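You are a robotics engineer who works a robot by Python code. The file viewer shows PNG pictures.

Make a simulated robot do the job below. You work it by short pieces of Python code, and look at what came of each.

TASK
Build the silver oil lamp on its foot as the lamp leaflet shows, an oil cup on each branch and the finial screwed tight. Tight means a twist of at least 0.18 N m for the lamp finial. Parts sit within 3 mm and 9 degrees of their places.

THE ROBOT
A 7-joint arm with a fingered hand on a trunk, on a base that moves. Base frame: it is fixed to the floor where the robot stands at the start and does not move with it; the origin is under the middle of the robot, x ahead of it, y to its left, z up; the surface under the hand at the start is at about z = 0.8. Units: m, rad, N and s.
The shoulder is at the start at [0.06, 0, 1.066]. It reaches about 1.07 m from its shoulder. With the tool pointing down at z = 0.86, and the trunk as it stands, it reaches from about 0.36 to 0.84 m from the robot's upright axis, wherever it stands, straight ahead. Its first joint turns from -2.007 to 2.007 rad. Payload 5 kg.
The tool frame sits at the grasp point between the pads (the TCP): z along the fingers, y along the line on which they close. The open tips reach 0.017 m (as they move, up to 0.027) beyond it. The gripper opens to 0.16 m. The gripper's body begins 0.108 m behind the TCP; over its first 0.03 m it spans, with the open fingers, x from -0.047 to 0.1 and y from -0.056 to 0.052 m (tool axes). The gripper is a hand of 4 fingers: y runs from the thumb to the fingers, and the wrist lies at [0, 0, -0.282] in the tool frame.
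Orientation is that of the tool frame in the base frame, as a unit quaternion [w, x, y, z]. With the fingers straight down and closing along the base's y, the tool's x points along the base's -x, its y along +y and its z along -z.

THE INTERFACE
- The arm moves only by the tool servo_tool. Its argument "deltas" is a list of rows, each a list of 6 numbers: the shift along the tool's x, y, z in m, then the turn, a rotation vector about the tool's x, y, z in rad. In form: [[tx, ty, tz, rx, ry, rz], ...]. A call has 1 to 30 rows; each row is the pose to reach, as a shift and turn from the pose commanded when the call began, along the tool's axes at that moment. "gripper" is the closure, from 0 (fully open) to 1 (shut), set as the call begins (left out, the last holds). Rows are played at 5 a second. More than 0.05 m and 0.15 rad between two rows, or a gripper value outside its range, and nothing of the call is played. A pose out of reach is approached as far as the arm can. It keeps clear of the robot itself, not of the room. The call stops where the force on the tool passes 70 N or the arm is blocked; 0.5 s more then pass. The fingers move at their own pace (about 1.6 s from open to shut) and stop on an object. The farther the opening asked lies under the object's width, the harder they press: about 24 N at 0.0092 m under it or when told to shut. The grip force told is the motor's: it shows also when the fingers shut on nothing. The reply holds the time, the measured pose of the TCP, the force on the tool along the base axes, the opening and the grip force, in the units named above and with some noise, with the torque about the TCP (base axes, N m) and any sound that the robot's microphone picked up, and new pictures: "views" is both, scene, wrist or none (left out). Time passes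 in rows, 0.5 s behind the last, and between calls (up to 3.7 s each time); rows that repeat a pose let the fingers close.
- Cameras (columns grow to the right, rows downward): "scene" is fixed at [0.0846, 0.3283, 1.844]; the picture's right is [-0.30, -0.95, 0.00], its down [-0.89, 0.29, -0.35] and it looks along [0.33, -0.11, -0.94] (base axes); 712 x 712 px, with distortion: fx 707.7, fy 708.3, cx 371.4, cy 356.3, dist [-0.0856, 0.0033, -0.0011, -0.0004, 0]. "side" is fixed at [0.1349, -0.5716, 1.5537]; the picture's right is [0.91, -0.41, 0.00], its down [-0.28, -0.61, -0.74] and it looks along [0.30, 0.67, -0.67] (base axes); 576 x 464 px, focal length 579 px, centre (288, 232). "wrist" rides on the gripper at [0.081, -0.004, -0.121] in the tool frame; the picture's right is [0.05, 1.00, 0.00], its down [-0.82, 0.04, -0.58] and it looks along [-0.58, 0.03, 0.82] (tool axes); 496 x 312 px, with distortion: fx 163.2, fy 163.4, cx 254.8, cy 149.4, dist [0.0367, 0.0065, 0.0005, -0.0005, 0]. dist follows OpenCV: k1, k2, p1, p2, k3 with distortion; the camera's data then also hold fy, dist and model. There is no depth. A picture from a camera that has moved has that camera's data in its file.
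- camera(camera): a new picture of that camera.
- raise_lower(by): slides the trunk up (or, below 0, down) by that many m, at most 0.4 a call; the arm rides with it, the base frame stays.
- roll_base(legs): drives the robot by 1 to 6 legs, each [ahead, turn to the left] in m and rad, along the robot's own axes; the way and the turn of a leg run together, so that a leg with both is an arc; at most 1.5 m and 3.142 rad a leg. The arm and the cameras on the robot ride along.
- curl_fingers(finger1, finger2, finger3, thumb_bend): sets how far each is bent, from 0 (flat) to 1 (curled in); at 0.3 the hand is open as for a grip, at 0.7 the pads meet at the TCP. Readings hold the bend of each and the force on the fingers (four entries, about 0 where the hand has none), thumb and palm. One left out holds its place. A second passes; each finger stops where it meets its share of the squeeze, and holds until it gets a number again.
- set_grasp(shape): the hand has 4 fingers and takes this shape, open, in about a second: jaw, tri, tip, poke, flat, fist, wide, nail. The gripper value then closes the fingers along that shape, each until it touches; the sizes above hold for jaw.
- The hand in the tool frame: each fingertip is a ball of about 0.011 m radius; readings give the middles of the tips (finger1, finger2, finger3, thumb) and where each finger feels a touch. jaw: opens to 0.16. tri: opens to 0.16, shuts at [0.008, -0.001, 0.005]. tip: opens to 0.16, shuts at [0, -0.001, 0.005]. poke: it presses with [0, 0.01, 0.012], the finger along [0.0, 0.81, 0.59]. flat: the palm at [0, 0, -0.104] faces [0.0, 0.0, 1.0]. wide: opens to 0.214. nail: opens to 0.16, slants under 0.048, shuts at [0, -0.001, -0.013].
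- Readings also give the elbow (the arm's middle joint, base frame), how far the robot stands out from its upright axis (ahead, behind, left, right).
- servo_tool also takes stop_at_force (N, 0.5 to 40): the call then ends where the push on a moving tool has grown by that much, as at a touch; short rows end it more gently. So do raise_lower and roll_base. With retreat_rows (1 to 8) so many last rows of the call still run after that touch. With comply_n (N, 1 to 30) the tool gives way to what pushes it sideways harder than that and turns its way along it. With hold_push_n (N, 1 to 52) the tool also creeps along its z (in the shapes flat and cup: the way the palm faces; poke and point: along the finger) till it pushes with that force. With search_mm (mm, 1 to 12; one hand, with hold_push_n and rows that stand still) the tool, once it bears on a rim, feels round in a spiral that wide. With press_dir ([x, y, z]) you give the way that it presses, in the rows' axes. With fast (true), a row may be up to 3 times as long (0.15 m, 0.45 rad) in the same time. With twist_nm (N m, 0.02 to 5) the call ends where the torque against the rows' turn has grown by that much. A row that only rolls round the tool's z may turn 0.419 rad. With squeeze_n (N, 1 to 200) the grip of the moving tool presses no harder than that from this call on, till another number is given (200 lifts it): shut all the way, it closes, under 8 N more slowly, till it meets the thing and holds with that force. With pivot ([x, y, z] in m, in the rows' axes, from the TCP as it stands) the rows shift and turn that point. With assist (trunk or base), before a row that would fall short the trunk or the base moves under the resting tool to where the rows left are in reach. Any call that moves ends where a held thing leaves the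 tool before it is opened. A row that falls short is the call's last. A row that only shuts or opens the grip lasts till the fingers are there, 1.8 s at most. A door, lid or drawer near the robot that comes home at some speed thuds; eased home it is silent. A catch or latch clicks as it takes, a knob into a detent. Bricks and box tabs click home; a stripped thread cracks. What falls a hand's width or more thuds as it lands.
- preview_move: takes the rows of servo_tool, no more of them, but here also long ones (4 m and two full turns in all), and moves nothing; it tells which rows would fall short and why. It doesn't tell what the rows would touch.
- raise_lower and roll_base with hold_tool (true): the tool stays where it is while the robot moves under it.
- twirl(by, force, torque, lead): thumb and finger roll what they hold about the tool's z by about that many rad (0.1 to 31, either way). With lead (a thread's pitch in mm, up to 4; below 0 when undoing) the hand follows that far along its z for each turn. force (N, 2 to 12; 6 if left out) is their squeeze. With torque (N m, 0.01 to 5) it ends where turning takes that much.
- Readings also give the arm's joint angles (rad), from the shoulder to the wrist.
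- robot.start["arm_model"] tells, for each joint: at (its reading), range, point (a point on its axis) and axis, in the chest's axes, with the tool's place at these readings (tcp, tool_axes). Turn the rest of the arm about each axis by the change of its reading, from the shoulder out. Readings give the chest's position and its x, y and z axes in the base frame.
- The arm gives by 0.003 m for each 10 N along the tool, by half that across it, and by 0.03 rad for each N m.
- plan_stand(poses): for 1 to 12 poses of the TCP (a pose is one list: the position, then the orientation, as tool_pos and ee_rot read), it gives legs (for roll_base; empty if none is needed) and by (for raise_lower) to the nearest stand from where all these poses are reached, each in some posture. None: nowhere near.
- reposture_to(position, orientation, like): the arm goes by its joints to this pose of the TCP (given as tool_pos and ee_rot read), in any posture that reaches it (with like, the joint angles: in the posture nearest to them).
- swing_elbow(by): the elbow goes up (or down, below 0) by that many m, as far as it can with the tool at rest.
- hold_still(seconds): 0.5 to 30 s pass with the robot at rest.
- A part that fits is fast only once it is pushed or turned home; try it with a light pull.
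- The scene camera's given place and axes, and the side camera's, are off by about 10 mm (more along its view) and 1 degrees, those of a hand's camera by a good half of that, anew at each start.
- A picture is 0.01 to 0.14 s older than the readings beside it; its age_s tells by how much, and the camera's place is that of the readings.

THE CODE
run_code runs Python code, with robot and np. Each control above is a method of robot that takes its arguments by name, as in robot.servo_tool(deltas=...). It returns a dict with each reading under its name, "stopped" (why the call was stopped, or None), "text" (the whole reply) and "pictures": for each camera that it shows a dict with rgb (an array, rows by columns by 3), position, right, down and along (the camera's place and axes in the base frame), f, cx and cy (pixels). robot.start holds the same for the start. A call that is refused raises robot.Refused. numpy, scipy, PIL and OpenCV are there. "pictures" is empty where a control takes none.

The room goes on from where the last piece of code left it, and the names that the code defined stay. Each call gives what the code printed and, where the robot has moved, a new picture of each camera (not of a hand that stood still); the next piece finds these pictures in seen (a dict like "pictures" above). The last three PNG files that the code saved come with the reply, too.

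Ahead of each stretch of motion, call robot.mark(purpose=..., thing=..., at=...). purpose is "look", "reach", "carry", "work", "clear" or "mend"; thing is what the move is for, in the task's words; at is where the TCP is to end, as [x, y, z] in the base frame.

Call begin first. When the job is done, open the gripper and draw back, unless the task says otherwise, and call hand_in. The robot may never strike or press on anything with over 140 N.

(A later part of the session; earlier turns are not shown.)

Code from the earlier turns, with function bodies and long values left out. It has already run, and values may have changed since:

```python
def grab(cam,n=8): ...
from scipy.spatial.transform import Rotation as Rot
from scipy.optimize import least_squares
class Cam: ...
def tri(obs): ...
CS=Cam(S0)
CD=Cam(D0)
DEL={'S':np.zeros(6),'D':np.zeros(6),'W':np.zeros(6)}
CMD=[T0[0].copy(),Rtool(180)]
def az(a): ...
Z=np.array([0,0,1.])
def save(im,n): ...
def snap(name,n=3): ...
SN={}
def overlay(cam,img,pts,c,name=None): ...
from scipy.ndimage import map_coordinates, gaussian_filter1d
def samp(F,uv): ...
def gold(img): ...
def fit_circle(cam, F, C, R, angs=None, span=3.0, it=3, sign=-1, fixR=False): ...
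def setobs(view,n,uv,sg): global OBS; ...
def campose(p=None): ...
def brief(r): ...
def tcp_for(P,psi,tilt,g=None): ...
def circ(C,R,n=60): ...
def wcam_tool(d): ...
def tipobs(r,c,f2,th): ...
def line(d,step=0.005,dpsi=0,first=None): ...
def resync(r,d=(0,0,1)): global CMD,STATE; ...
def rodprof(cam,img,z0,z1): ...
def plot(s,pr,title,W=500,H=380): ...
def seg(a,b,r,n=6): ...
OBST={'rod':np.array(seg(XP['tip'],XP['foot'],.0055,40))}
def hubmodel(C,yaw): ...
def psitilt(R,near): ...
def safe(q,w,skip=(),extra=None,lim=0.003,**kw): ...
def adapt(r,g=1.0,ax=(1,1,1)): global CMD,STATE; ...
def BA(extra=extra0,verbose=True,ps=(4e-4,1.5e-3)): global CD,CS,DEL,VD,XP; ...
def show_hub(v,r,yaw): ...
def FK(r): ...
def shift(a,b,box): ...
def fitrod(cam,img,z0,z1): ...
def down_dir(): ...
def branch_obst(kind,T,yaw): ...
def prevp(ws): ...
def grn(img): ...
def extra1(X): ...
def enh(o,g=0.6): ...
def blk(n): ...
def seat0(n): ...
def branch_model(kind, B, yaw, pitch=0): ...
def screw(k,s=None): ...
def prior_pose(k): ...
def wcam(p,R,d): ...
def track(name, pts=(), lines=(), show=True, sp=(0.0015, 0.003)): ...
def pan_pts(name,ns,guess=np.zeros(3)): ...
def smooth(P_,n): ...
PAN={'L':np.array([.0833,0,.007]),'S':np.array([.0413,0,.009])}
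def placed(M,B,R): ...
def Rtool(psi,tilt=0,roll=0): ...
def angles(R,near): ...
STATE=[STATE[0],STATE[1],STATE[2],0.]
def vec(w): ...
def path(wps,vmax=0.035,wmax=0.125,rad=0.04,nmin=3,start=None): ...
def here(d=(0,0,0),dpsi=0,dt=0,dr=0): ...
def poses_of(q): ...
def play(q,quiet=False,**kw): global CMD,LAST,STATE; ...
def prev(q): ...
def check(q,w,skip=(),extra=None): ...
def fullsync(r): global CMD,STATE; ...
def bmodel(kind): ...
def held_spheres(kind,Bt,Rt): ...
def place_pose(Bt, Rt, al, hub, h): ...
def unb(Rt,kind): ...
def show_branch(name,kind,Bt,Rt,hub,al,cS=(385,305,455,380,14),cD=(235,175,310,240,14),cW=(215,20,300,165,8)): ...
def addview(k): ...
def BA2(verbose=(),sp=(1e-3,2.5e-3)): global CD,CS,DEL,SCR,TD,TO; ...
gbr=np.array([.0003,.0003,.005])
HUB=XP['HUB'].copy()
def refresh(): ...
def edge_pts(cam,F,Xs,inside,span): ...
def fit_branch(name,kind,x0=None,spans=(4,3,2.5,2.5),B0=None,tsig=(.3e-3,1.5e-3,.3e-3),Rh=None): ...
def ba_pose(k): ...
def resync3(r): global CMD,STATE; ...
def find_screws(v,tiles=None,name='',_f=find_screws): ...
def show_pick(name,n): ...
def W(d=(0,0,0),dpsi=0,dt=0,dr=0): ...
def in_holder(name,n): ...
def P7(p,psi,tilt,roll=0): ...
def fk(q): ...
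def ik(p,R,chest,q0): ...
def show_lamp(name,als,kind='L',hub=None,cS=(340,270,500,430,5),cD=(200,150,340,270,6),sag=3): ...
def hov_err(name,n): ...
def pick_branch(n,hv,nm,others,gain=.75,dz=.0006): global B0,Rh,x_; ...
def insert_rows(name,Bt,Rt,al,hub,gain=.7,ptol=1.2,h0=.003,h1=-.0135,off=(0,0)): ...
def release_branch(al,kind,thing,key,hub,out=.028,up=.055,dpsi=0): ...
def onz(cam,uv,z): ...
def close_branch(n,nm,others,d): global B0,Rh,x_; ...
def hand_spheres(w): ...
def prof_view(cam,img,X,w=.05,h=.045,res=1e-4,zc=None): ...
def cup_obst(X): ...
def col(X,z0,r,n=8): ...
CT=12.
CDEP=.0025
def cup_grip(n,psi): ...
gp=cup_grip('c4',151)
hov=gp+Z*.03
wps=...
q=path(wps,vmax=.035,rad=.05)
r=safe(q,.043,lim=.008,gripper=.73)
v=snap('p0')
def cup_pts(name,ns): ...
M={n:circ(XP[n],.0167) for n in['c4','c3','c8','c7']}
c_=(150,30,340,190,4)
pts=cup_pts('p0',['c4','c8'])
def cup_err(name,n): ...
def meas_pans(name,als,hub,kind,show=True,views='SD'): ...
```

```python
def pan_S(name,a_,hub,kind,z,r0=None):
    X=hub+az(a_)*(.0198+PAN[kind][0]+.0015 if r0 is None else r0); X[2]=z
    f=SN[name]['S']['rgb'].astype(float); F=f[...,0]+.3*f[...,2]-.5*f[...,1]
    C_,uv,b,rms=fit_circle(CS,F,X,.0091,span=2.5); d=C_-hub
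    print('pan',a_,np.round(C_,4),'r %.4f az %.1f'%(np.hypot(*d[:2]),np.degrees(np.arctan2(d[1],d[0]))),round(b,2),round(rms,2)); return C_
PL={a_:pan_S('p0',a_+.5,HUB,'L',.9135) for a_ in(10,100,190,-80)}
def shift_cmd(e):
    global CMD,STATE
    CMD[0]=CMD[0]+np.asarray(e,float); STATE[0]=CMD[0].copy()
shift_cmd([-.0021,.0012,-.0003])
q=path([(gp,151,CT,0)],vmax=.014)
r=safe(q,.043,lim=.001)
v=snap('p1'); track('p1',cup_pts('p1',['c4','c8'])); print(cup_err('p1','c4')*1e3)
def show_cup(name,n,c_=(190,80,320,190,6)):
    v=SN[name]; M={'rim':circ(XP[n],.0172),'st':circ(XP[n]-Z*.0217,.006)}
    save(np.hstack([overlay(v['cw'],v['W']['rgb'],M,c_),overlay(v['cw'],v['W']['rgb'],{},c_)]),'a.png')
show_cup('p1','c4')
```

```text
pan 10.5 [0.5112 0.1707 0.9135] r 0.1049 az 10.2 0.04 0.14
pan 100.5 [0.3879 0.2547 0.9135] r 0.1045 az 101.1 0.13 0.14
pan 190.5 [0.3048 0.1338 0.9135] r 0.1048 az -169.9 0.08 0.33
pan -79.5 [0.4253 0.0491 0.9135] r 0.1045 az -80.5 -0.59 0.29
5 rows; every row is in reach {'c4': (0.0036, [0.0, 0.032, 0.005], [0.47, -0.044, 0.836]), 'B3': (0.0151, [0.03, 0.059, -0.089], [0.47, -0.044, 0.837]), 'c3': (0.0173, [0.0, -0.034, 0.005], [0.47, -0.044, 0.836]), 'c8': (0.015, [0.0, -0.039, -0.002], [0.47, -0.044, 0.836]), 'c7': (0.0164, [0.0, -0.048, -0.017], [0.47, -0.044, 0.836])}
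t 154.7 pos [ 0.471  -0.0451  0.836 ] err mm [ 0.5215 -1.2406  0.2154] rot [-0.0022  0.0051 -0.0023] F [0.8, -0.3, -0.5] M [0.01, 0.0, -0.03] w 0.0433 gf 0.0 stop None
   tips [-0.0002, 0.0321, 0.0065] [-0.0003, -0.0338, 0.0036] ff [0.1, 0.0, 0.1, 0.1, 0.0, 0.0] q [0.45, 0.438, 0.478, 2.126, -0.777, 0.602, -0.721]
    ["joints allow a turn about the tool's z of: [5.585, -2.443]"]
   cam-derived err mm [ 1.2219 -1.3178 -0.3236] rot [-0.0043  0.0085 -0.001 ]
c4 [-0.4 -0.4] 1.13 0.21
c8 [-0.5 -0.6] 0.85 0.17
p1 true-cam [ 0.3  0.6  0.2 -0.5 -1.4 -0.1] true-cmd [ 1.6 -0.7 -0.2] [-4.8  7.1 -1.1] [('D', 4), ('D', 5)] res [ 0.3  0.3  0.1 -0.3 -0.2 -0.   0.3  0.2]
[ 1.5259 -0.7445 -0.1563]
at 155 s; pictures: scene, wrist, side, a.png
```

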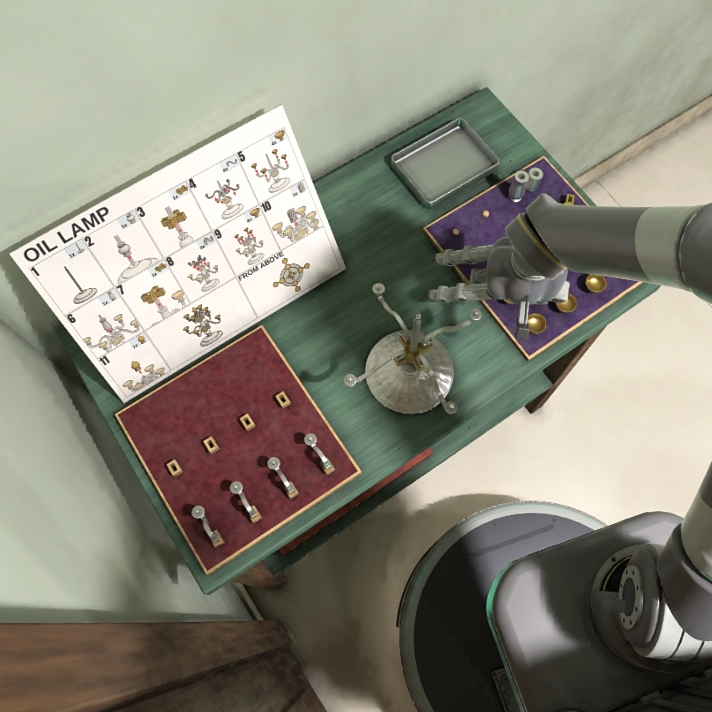

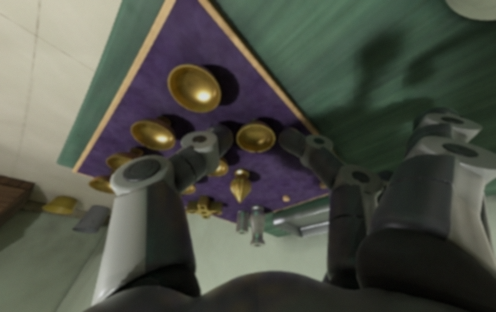

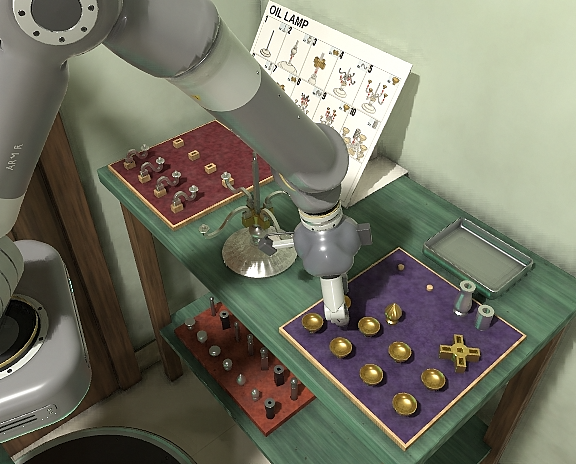

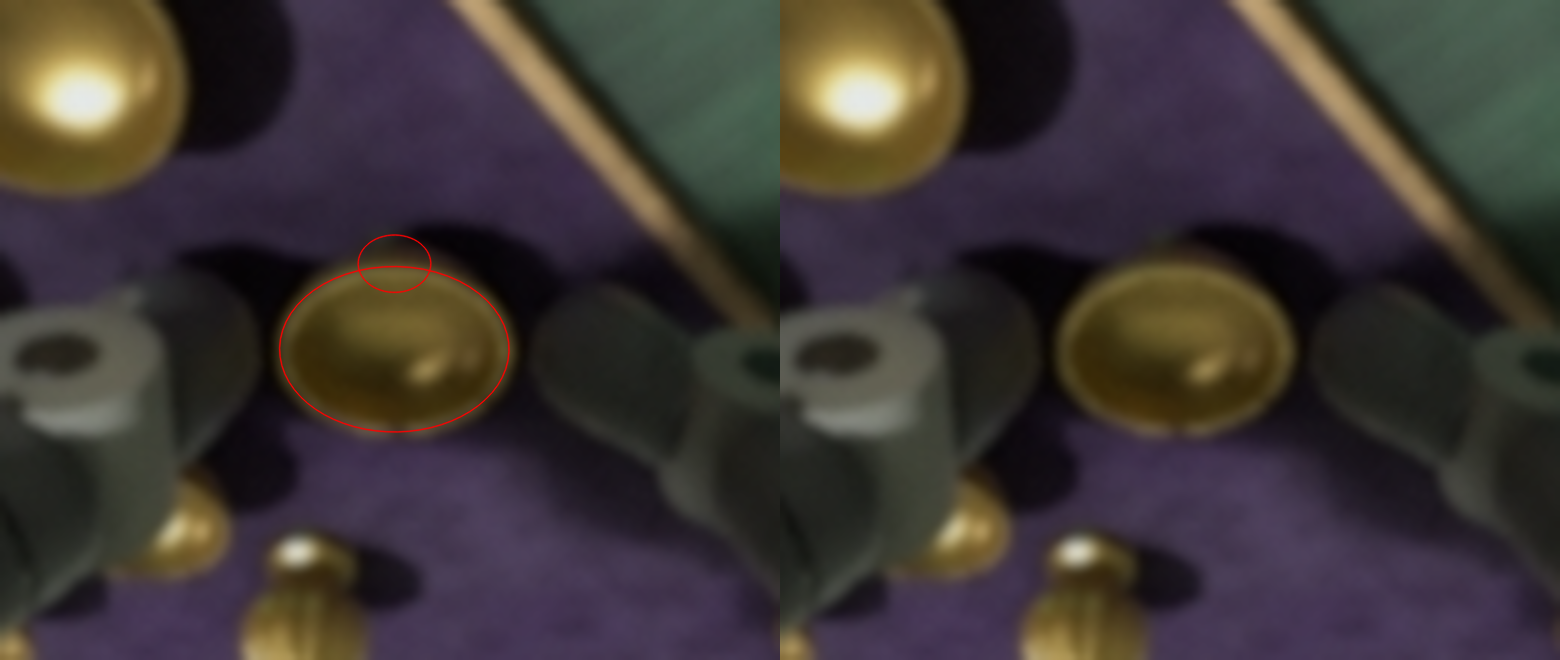

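```python
shift_cmd([.0011,-.0005,0])
r=play([np.r_[gp,151,CT,0]]*6,gripper=1,squeeze_n=12)
v=snap('p2'); track('p2',cup_pts('p2',['c8'])); print(cup_err('p2','c4')*1e3); show_cup('p2','c4')
RIM=.0177
def fit_cup(name,C0,N0,show=True,sig=(.5e-3,.5e-3,.6e-3),nsig=.05):
    # rim circle in the tool frame: centre C, axis N
    v=SN[name]; cam=wcam_tool(DEL['W']); F=gold(v['W']['rgb'])
    ex=np.cross([0,-1,0],N0); ex/=np.linalg.norm(ex); Rb=np.c_[ex,np.cross(N0,ex),N0]
    a=np.radians(np.arange(0,360,4)); e=np.c_[np.cos(a),np.sin(a),0*a]; x=np.zeros(5)
    def tf(X,x): return C0+(x[:3]+X@Rot.from_rotvec([x[3],x[4],0]).as_matrix().T)@Rb.T
    for sp in(3.5,2.5,2):
        P_=cam.proj(tf(e*RIM,x)); T=np.roll(P_,-1,0)-np.roll(P_,1,0); N=np.c_[T[:,1],-T[:,0]]; N/=np.linalg.norm(N,axis=1)[:,None]; N*=np.sign(((P_-P_.mean(0))*N).sum(1))[:,None]
        t=np.linspace(-sp,sp,61); g=-gaussian_filter1d(samp(F,P_[:,None]+t[None,:,None]*N[:,None]),4,axis=1,order=1); i=g.argmax(1); E=P_+t[i][:,None]*N
        w=np.clip(g.max(1)/np.percentile(g.max(1),60),0,1)*((i>2)&(i<58))*(np.abs(e[:,1])<.93)
        f=lambda y: np.r_[w*(((cam.proj(tf(e*RIM,y[:5]))-E)*N).sum(1)+y[5])/.5,y[:3]/np.array(sig),y[3:5]/nsig,y[5]/.5]
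        o=least_squares(f,np.r_[x,0],loss='soft_l1',f_scale=.5,x_scale=[1e-3]*3+[.02]*2+[.3]); x=o.x[:5]
    C=tf(np.zeros(3),x); N=Rb@Rot.from_rotvec([x[3],x[4],0]).apply([0,0,1.])
    print(name,'cup shift mm',np.round(x[:3]*1e3,2),'roll,pitch deg',np.round(np.degrees(x[3:]),1),'bias %.2f cost %.1f'%(o.x[5],o.cost),'C',np.round(C*1e3,1))
    return C,N,x
p,R=v['T']; C0=R.T@(XP['c4']-p); N0=R.T@Z; print(C0,N0)
Cc,Nc,xc=fit_cup('p2',C0,N0)
p,R=SN['p1']['T']; fit_cup('p1',R.T@(XP['c4']-p),R.T@Z);
```

```text
t 156.4 pos [ 0.47   -0.044   0.8351] err mm [-0.4785 -0.1406 -0.6846] rot [-0.001   0.0028 -0.0001] F [0.0, 0.0, 0.0] M [0.04, 0.0, 0.0] w 0.0305 gf 12.1 stop None
   tips [-0.0005, 0.0224, 0.0071] [-0.0004, -0.0279, 0.0028] ff [0.0, 10.1, 0.0, 0.0, 9.8, 0.0] q [0.449, 0.435, 0.476, 2.131, -0.777, 0.597, -0.717]
    ['mean force: [-0.18, 0.07, 0.25]', 'touch: [-, [0.0017, 0.0158, 0.0042], -, [-0.0002, -0.0181, 0.0008]]', "joints allow a turn about the tool's z of: [5.585, -2.443]"]
   cam-derived err mm [-0.4271 -0.9532 -0.3718] rot [-0.0036  0.0064 -0.    ]
c8 [-0.7 -0.7] 0.84 0.2
p2 true-cam [ 0.5  0.9  0.4 -0.6 -0.9  0.1] true-cmd [ 0. -0.  0.] [-4.2  5.5  0.1] [('D', 4), ('D', 5)] res [ 0.1  0.4  0.2 -0.4  0.1  0.2]
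[ 0.0061 -0.0323  0.0255]
[-0.0002  0.0003  0.0026] [-0.2052 -0.0063 -0.9787]
p2 cup shift mm [-0.17  0.63  0.37] roll,pitch deg [-1.7 -0.3] bias 0.35 cost 5.8 C [-0.4 -0.3  2.2]
p1 cup shift mm [-0.03 -0.05  0.12] roll,pitch deg [-0.1 -0.8] bias 0.41 cost 6.1 C [1.4 0.2 1.9]
at 156 s; pictures: scene, wrist, side, a.png
```

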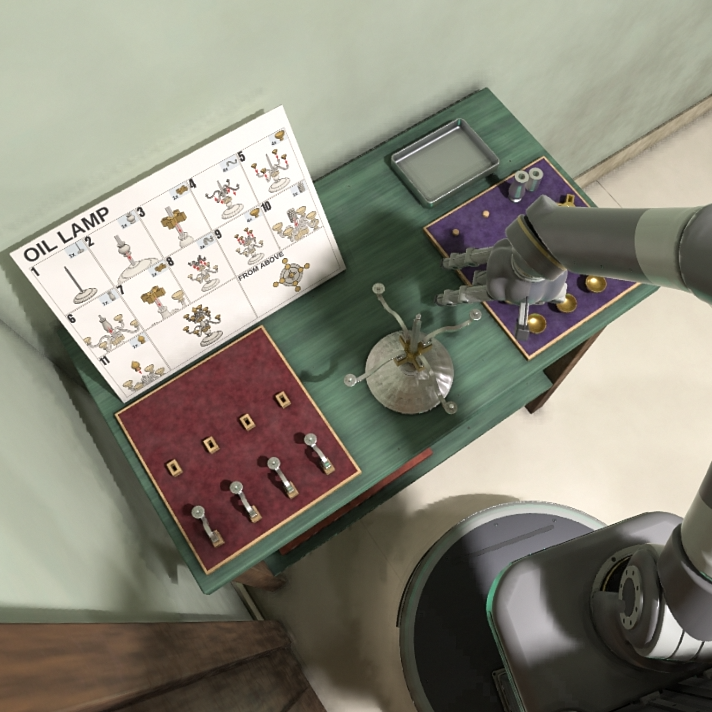

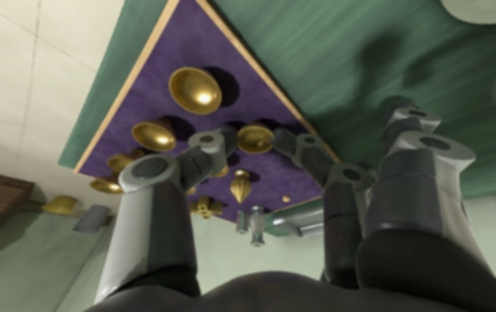

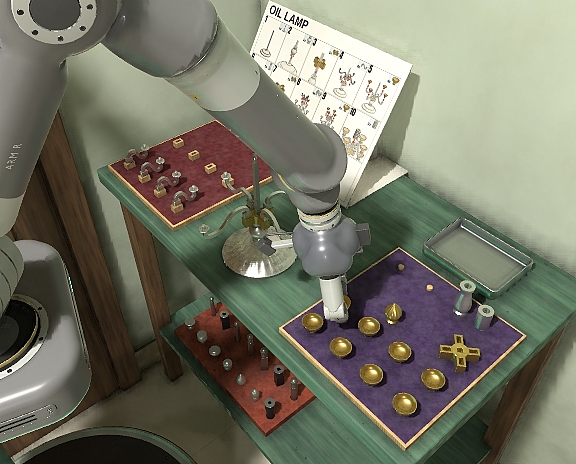

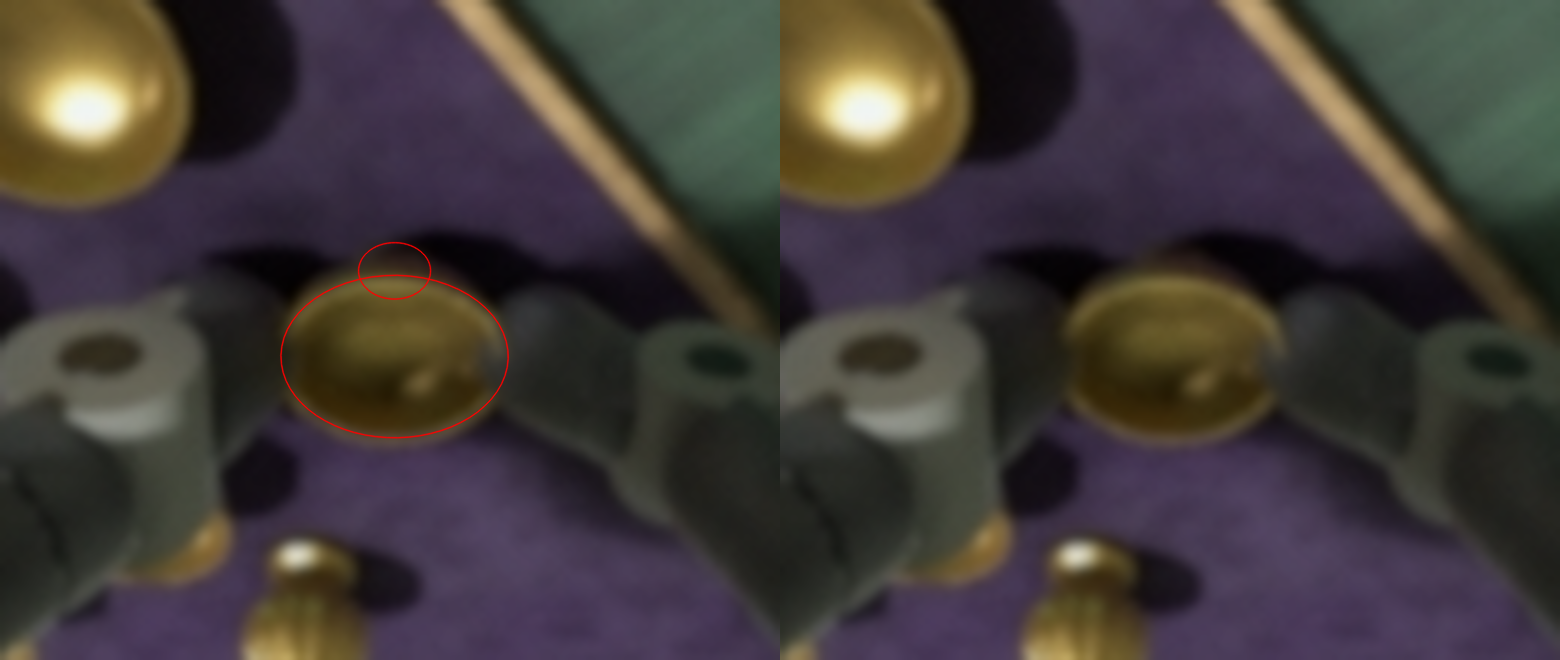

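```python
CH=.0217
def pin_axis(a_,sag=3.): return Z*np.cos(np.radians(sag))+az(a_)*np.sin(np.radians(sag))
def cup_pose(C,N,pan,a_,psi,h,sag=2.):
    A_=pin_axis(a_,sag); o=least_squares(lambda t:Rtool(psi,*t)@N-A_,[CT,0.]).x; R=Rtool(psi,*o)
    return (pan+A_*(h+CH)-R@C,psi,*o)
def cup_spheres(C,N):
    ex=np.cross([0,-1,0],N); ex/=np.linalg.norm(ex); O=cup_obst([0,0,0]); return np.c_[C+O[:,:3]@np.c_[ex,np.cross(N,ex),N].T,O[:,3]]
OBST.pop('c4',None)
Cc,Nc=C0+np.array([0,-.0005,0]),N0
a_=100; pp=cup_pose(Cc,Nc,PL[a_],a_,128,.015); print(pp)
ex=cup_spheres(Cc,Nc); p0=STATE[0].copy()
lift=[here(Z*.005),here(Z*.016)]; st=(p0+Z*.016,*STATE[1:])
wps=[(p0+Z*.13,150,CT,0),(np.array([.435,.085,1.085]),142,CT,0),(np.array([.395,.225,1.08]),132,CT,0),(pp[0]+Z*.05,*pp[1:]),pp]
q=np.vstack([lift,path(wps,vmax=.035,rad=.05,start=st)])
print(len(q),prev(q),check(q,.033,extra=ex))
print(check([np.r_[pp[0]-Z*.015,pp[1:]]],.043))
```

```text
(array([0.3874, 0.2567, 0.9526]), 128, np.float64(13.605534072542921), np.float64(1.3006200765587776))
21 every row is in reach {'c3': (0.019, [0.0, -0.03, 0.005], [0.47, -0.044, 0.841]), 'c8': (0.0174, [0.0, -0.034, -0.002], [0.47, -0.044, 0.841]), 'B3': (0.0158, [0.03, 0.059, -0.089], [0.47, -0.044, 0.841]), 'B1': (0.0041, [0.003, -0.0, 0.018], [0.387, 0.257, 0.953])}
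{'B1': (0.0168, [0.0, 0.032, 0.005], [0.387, 0.257, 0.938])}
at 156 s; pictures: scene, wrist, side
```

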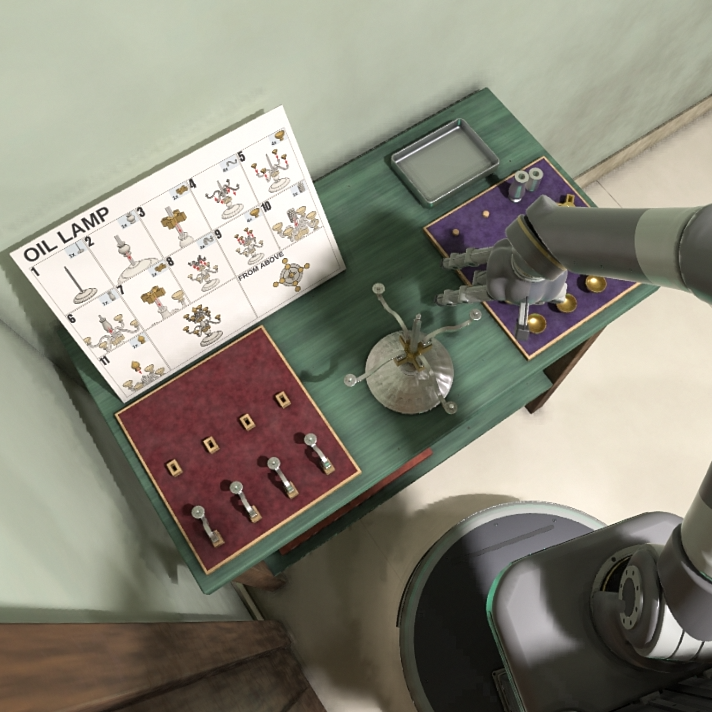

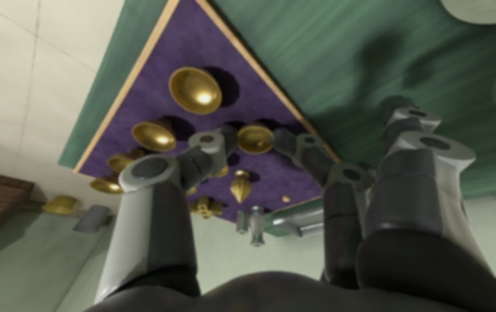

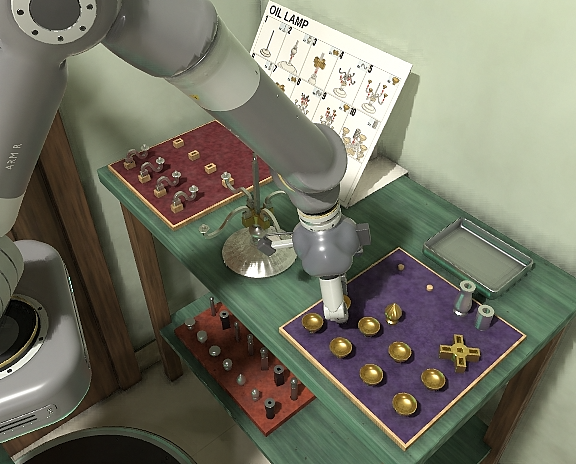

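```python
def path(wps,vmax=0.035,wmax=0.125,rad=0.04,nmin=3,start=None,dec=4.):
    Q=[vec(start if start is not None else STATE)]+[vec(w) for w in wps]; pts=[Q[0]]
    for i in range(1,len(Q)-1):
        a,b,c=Q[i-1],Q[i],Q[i+1]
        fa=min(.5,rad/max(np.linalg.norm(b[:3]-a[:3]),1e-6)); fc=min(.5,rad/max(np.linalg.norm(c[:3]-b[:3]),1e-6))
        p0=b+(a-b)*fa; p2=b+(c-b)*fc
        pts+=list(np.linspace(pts[-1],p0,20)[1:])
        for t in np.linspace(0,1,20)[1:]: pts.append((1-t)**2*p0+2*t*(1-t)*b+t*t*p2)
    pts+=list(np.linspace(pts[-1],Q[-1],20)[1:]); pts=np.array(pts)
    d=np.diff(pts,axis=0); ds=np.maximum(np.linalg.norm(d[:,:3],axis=1)/vmax,np.radians(np.linalg.norm(d[:,3:],axis=1))/wmax)+1e-9
    s=np.r_[0,np.cumsum(ds)]; n=nmin
    while True:
        k=np.arange(n)+.5; v=np.minimum(1,np.minimum(k/2.5,((n-k)/dec)**1.4))
        if v.sum()>=s[-1]: break
        n+=1
    u=np.cumsum(v)/v.sum()*s[-1]
    return np.array([[np.interp(x,s,pts[:,j]) for j in range(6)] for x in u])
q=np.vstack([lift,path(wps,vmax=.035,rad=.05,start=st)])
robot.mark(purpose='carry',thing='oil cup 1',at=list(map(float,pp[0]-Z*.015)))
r=safe(q,.033,extra=ex)
v=snap('p3'); track('p3')
Cc,Nc,xc=fit_cup('p3',C0,N0,sig=(.6e-3,.7e-3,.7e-3),nsig=.08)
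def show_cup2(name,C,N,pan,a_,cW=(215,85,295,175,9)):
    v=SN[name]; p,R=v['T']; Cw=p+R@C; Nw=R@N; A_=pin_axis(a_)
    def cr(X,n,rr):
        e1=np.cross(n,[0,1,0]); e1/=np.linalg.norm(e1); a=np.linspace(0,2*np.pi,50); return X+rr*(np.cos(a)[:,None]*e1+np.sin(a)[:,None]*np.cross(n,e1))
    M={'rim':cr(Cw,Nw,RIM),'st':cr(Cw-Nw*CH,Nw,.006),'pan':cr(pan,A_,.0091),'pin':cr(pan+A_*.006,A_,.0027)}
    e=Cw-Nw*CH-(pan+A_*.007); Rw=np.c_[az(STATE[1]),az(STATE[1]+90),Z]
    print('stem end - pin top (cam side,left,up) mm',np.round(Rw.T@e*1e3,2),'axis-pin deg',np.round(np.degrees(Rw.T@(Nw-A_))[:2],1))
    save(np.hstack([overlay(v['cw'],v['W']['rgb'],M,cW),overlay(v['cw'],v['W']['rgb'],{},cW)]),'a.png'); o=[]
    for cam,im in((CS,v['S']),(CD,v['D'])):
        u=np.round(cam.proj(pan+Z*.016)).astype(int); c_=(u[0]-25,u[1]-25,u[0]+25,u[1]+25,12)
        o.append(np.hstack([overlay(cam,im['rgb'],M,c_),overlay(cam,im['rgb'],{},c_)]))
    save(np.vstack(o),'b.png'); return e
e=show_cup2('p3',Cc,Nc,PL[a_],a_)
```

```text
22 rows; every row is in reach {'c3': (0.019, [0.0, -0.03, 0.005], [0.47, -0.044, 0.841]), 'c8': (0.0174, [0.0, -0.034, -0.002], [0.47, -0.044, 0.841]), 'B3': (0.0158, [0.03, 0.059, -0.089], [0.47, -0.044, 0.841]), 'B1': (0.0041, [0.003, -0.0, 0.018], [0.387, 0.257, 0.953])}
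t 161.3 pos [0.3882 0.2567 0.9507] err mm [ 0.8358 -0.0223 -1.9302] rot [0.0022 0.0003 0.0029] F [-0.3, 0.3, 0.0] M [-0.03, 0.04, -0.01] w 0.0304 gf 11.9 stop None
   tips [-0.0005, 0.0224, 0.0071] [0.0004, -0.027, 0.0027] ff [0.1, 10.1, 0.0, 0.1, 9.8, 0.0] q [0.0, 0.401, 0.833, 1.913, -0.955, 1.283, 0.093]
    ['touch: [-, [0.001, 0.0155, 0.004], -, [0.0004, -0.0175, 0.0011]]', "joints allow a turn about the tool's z of: [2.967, -3.142]"]
   cam-derived err mm [ 1.3521 -1.5852 -1.3761] rot [0.0011 0.0015 0.0006]
p3 true-cam [-0.6  1.   0.2 -0.3 -0.7  0.2] true-cmd [ 0.8 -0.6 -1.2] [0.8 0.8 0.8] [('D', 3), ('D', 4), ('D', 5)] res [ 0.9  0.8 -0.2 -0.5 -0.5 -0.1]
p3 cup shift mm [-0.42  0.11  0.43] roll,pitch deg [0.1 1.4] bias -0.10 cost 13.4 C [-0.7  0.2  2.2]
stem end - pin top (cam side,left,up) mm [-1.69 -0.7   7.24] axis-pin deg [0.5 0.4]
at 161 s; pictures: scene, wrist, side, a.png, b.png
```

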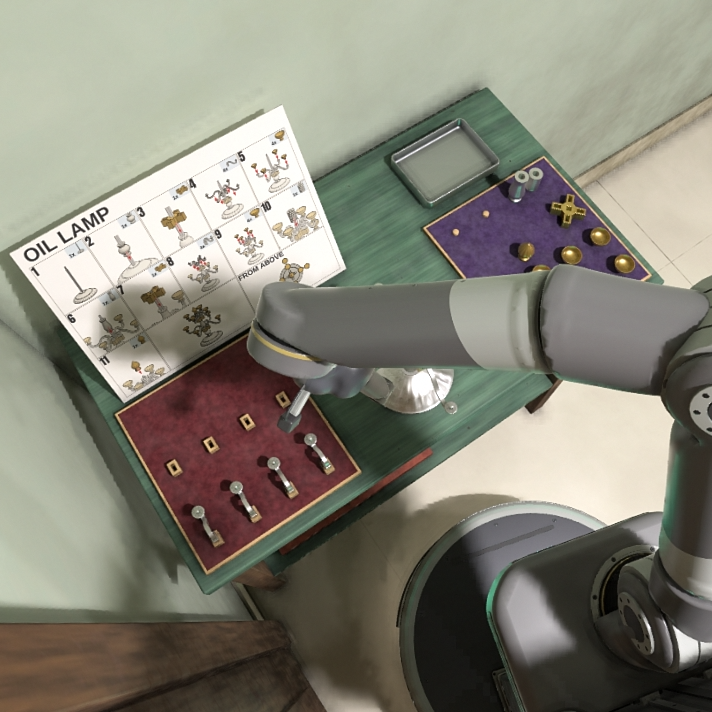

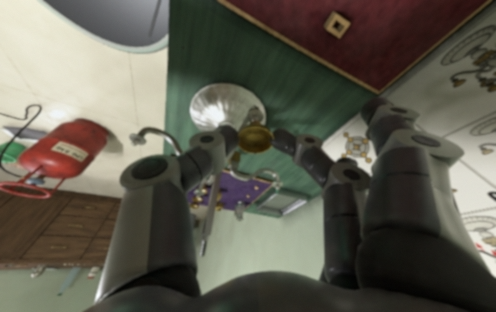

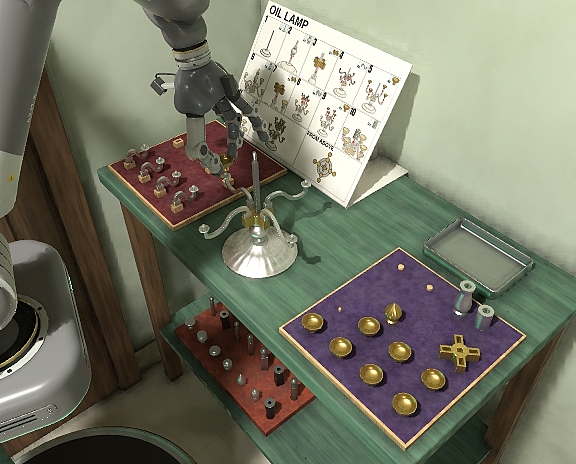

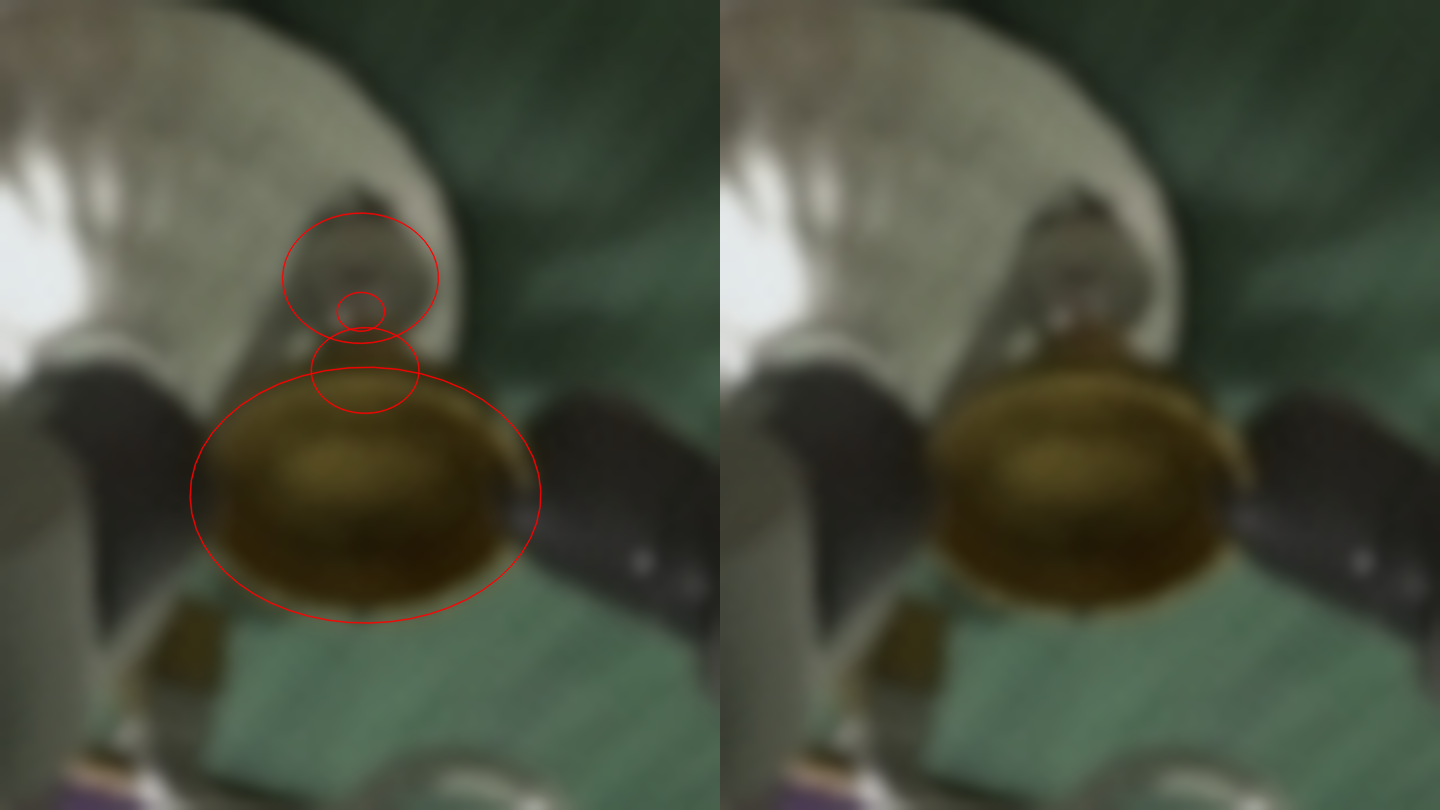

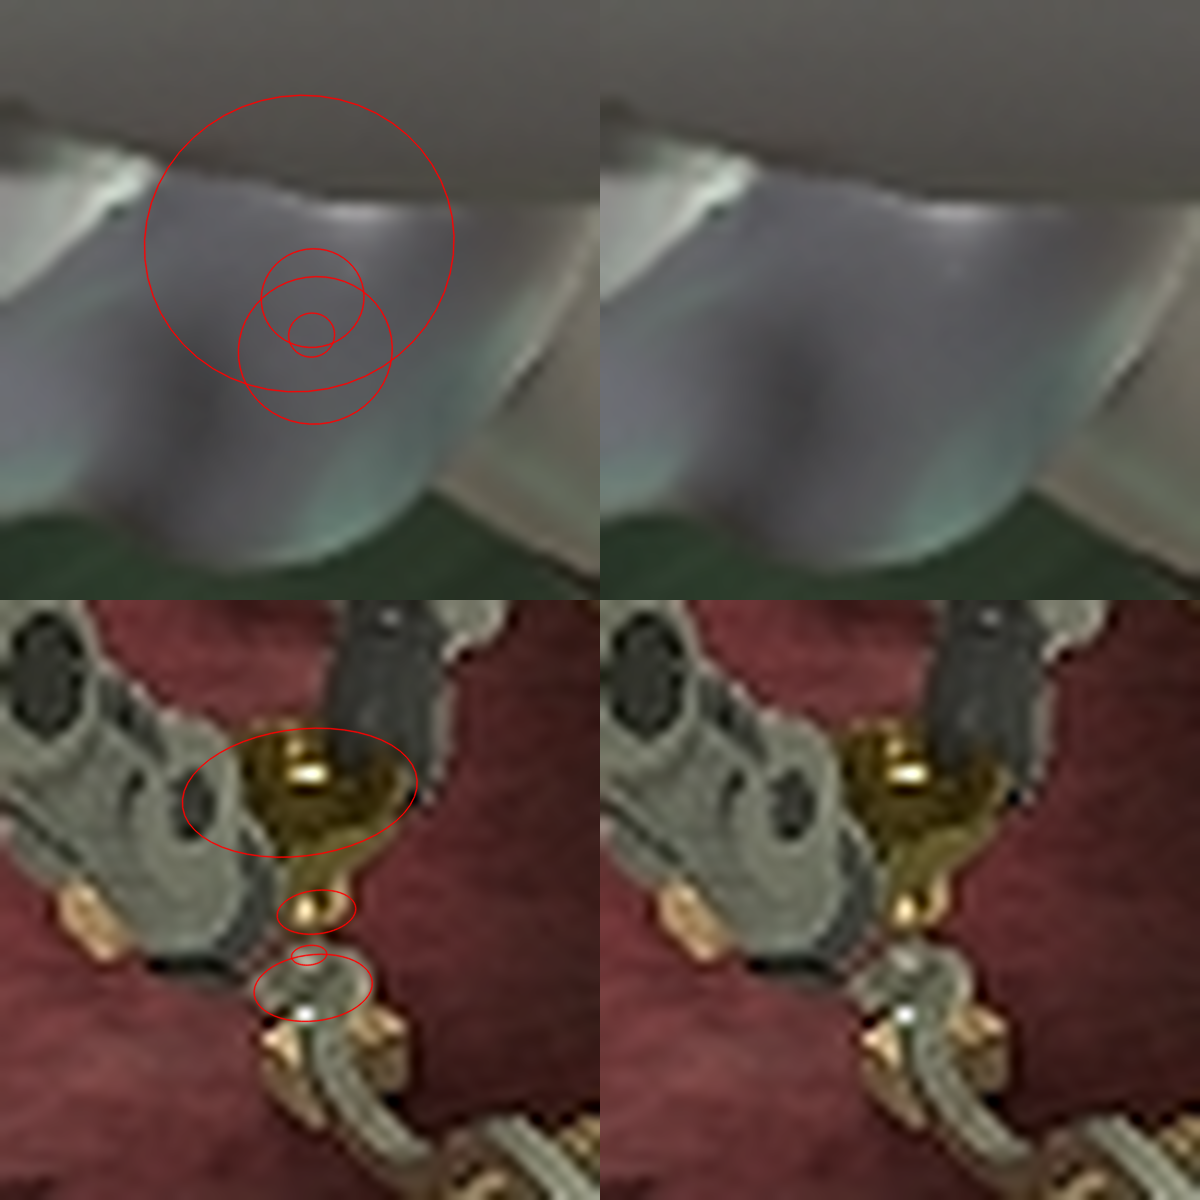

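```python
def cup_down(e,a_,gain=.75,depth=.0165,f=2.5):
    A_=pin_axis(a_); lat=e-A_*(e@A_); h=e@A_+.007
    tot=h+.002; n=int(np.ceil(tot/.003))
    q=[here(-lat*gain-A_*tot*(i+1)/n) for i in range(n)]
    r=play(q,stop_at_force=f)
    if r['stopped']: resync(r,A_)
    return r
r=cup_down(e,a_)
v=snap('p4'); track('p4')
Cc,Nc,xc=fit_cup('p4',C0,N0,sig=(.6e-3,.7e-3,.7e-3),nsig=.08); e=show_cup2('p4',Cc,Nc,PL[a_],a_)
```

```text
t 162.8 pos [0.3873 0.2568 0.9352] err mm [ 1.0294 -0.0438 -1.2263] rot [0.0022 0.0003 0.0029] F [-0.3, 0.6, 0.3] M [-0.06, -0.01, -0.01] w 0.0304 gf 11.8 stop None
   tips [-0.0005, 0.0224, 0.0071] [0.0004, -0.027, 0.0027] ff [0.1, 9.8, 0.0, 0.1, 9.7, 0.0] q [-0.014, 0.421, 0.82, 1.932, -0.967, 1.25, 0.131]
    ['touch: [-, [0.0013, 0.0162, 0.0041], -, [0.0006, -0.0179, 0.0013]]', "joints allow a turn about the tool's z of: [2.967, -3.142]"]
   cam-derived err mm [-0.7972  0.187  -0.4809] rot [0.0016 0.0025 0.0012]
p4 true-cam [ 0.7  0.2  0.2 -0.4 -0.5  0.3] true-cmd [-0.   0.4 -0.2] [1.2 2.  1.5] [('D', 3), ('D', 4), ('D', 5)] res [ 0.5  0.9 -0.1  0.  -0.3 -0.7]
p4 cup shift mm [-0.47  0.02  0.52] roll,pitch deg [0.6 2.3] bias -0.11 cost 8.9 C [-0.8  0.3  2.2]
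stem end - pin top (cam side,left,up) mm [-0.    0.25 -7.88] axis-pin deg [ 1.3 -0.2]
at 163 s; pictures: scene, wrist, side, a.png, b.png
```

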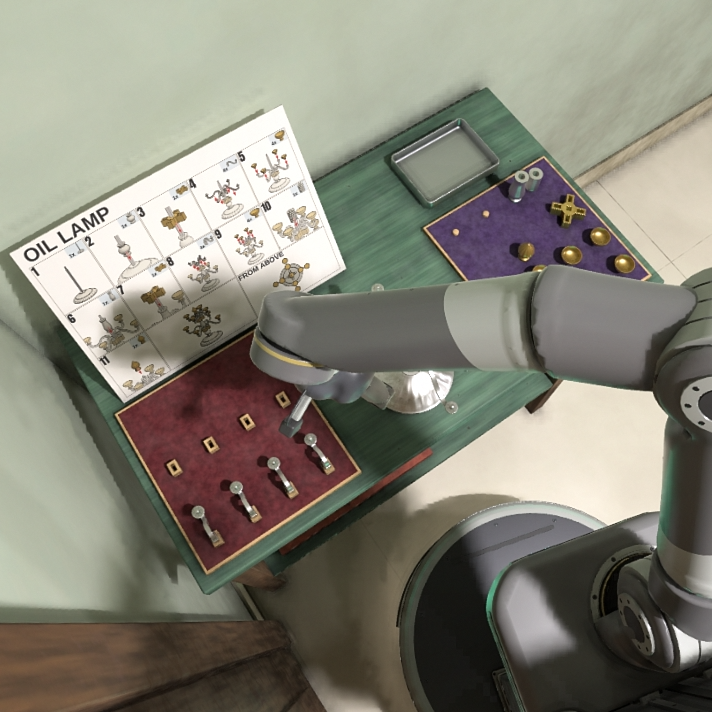

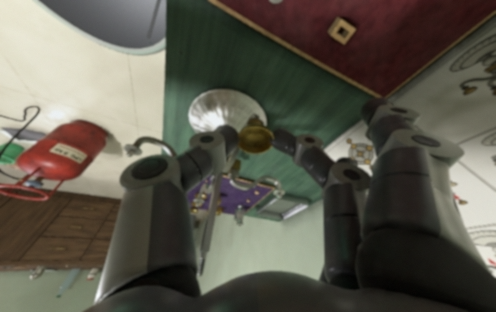

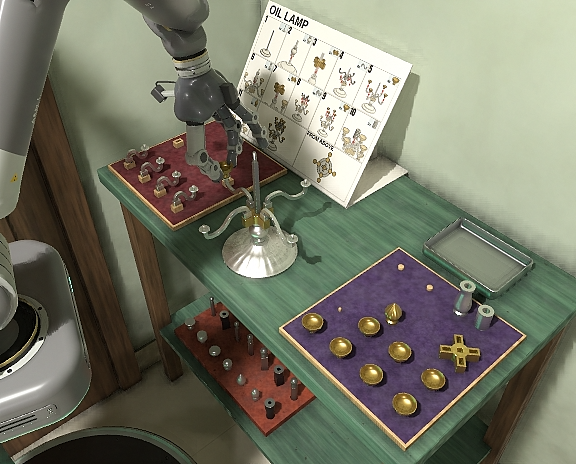

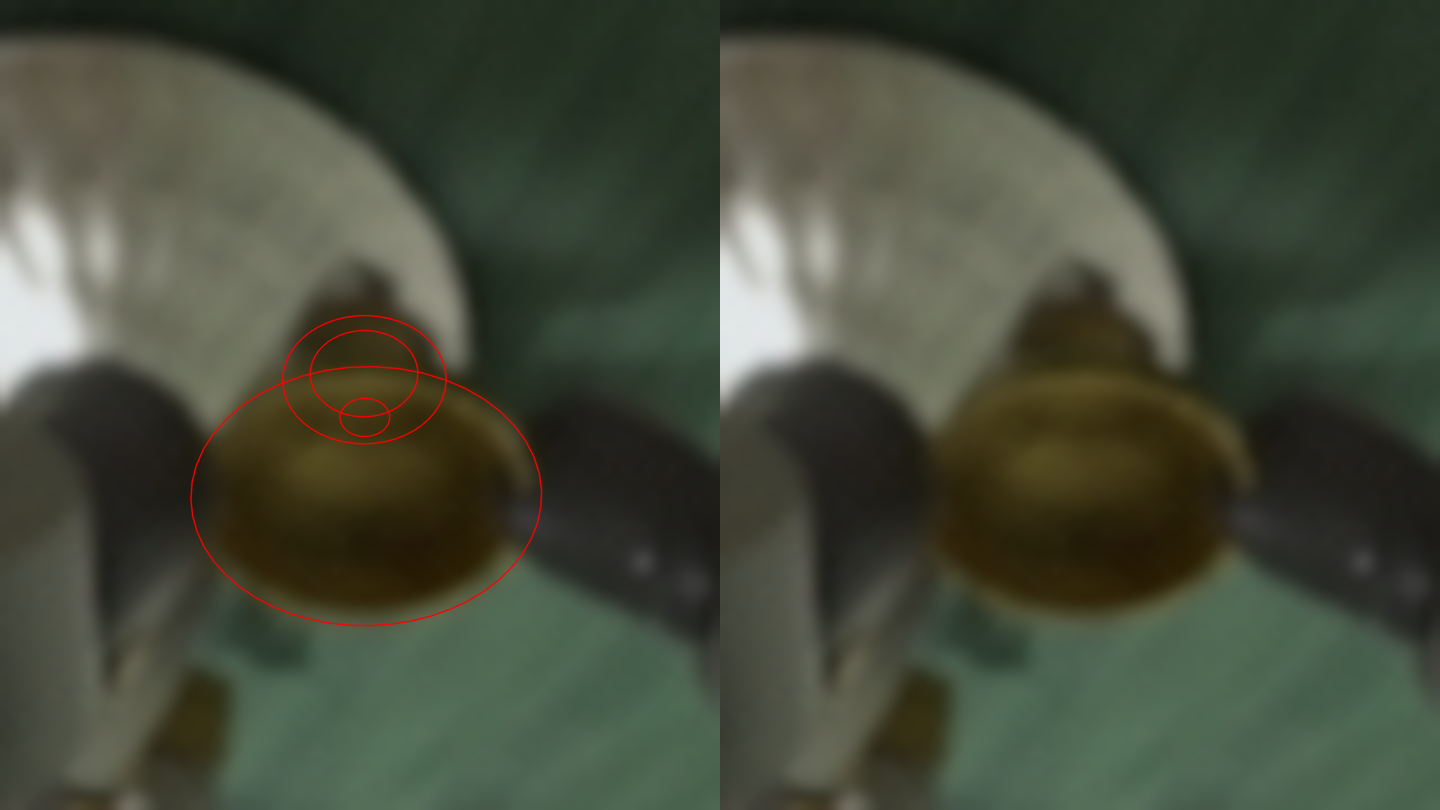

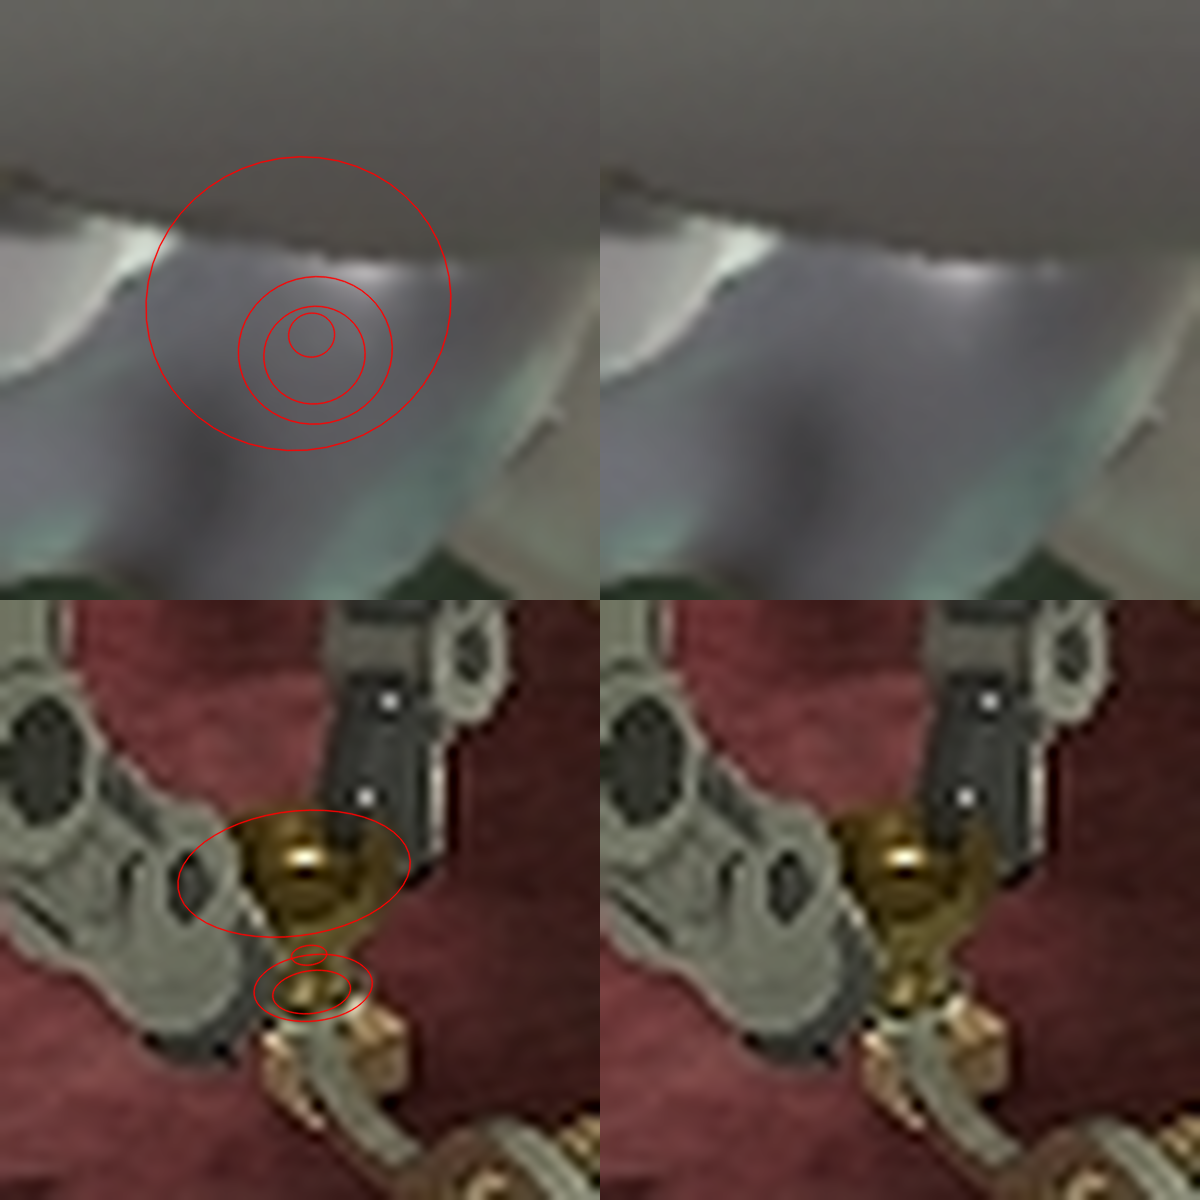

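```python
A_=pin_axis(a_)
r=play([here(-A_*.0015*(i+1)) for i in range(4)],stop_at_force=2.5)
if r['stopped']: resync(r,A_)
v=snap('p5'); track('p5')
Cc,Nc,xc=fit_cup('p5',C0,N0,sig=(.6e-3,.7e-3,.7e-3),nsig=.08); e=show_cup2('p5',Cc,Nc,PL[a_],a_)
```

```text
t 164.4 pos [0.3859 0.2573 0.932 ] err mm [-0.4251  0.7654  1.5655] rot [0.0075 0.0022 0.003 ] F [-0.6, 1.3, 2.2] M [-0.02, -0.08, 0.03] w 0.0301 gf 12.2 stop stopped in row 4: the force on the tool changed by as much as was asked; the commanded pose now lies on the row's line, as far along as the tool got
   tips [-0.0005, 0.0224, 0.0071] [0.0004, -0.027, 0.0027] ff [0.1, 10.4, 0.1, 0.1, 9.4, 0.1] q [0.002, 0.431, 0.841, 1.937, -0.984, 1.246, 0.147]
    ['touch: [-, [0.0007, 0.016, 0.004], -, [0.0002, -0.0172, 0.0011]]', "joints allow a turn about the tool's z of: [2.967, -3.142]", "stopped in row 4: the force on the tool changed by as much as was asked; the commanded pose now lies on the row's line, as far along as the tool got"]
   cam-derived err mm [-0.8581 -0.8834  2.3264] rot [0.0011 0.0014 0.0023]
p5 true-cam [ 0.4  0.8 -0.1 -0.   0.1  0.2] true-cmd [-0.5 -0.2 -0. ] [1.1 1.5 2.4] [('D', 3), ('D', 4), ('D', 5)] res [ 0.7  0.2 -0.8 -0.2  0.1  0.1]
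p5 cup shift mm [-0.4   0.06  0.71] roll,pitch deg [1.  2.2] bias 0.02 cost 9.7 C [-0.7  0.2  2. ]
stem end - pin top (cam side,left,up) mm [ -0.32   1.23 -11.17] axis-pin deg [ 1.2 -0.5]
at 164 s; pictures: scene, wrist, side, a.png, b.png
```

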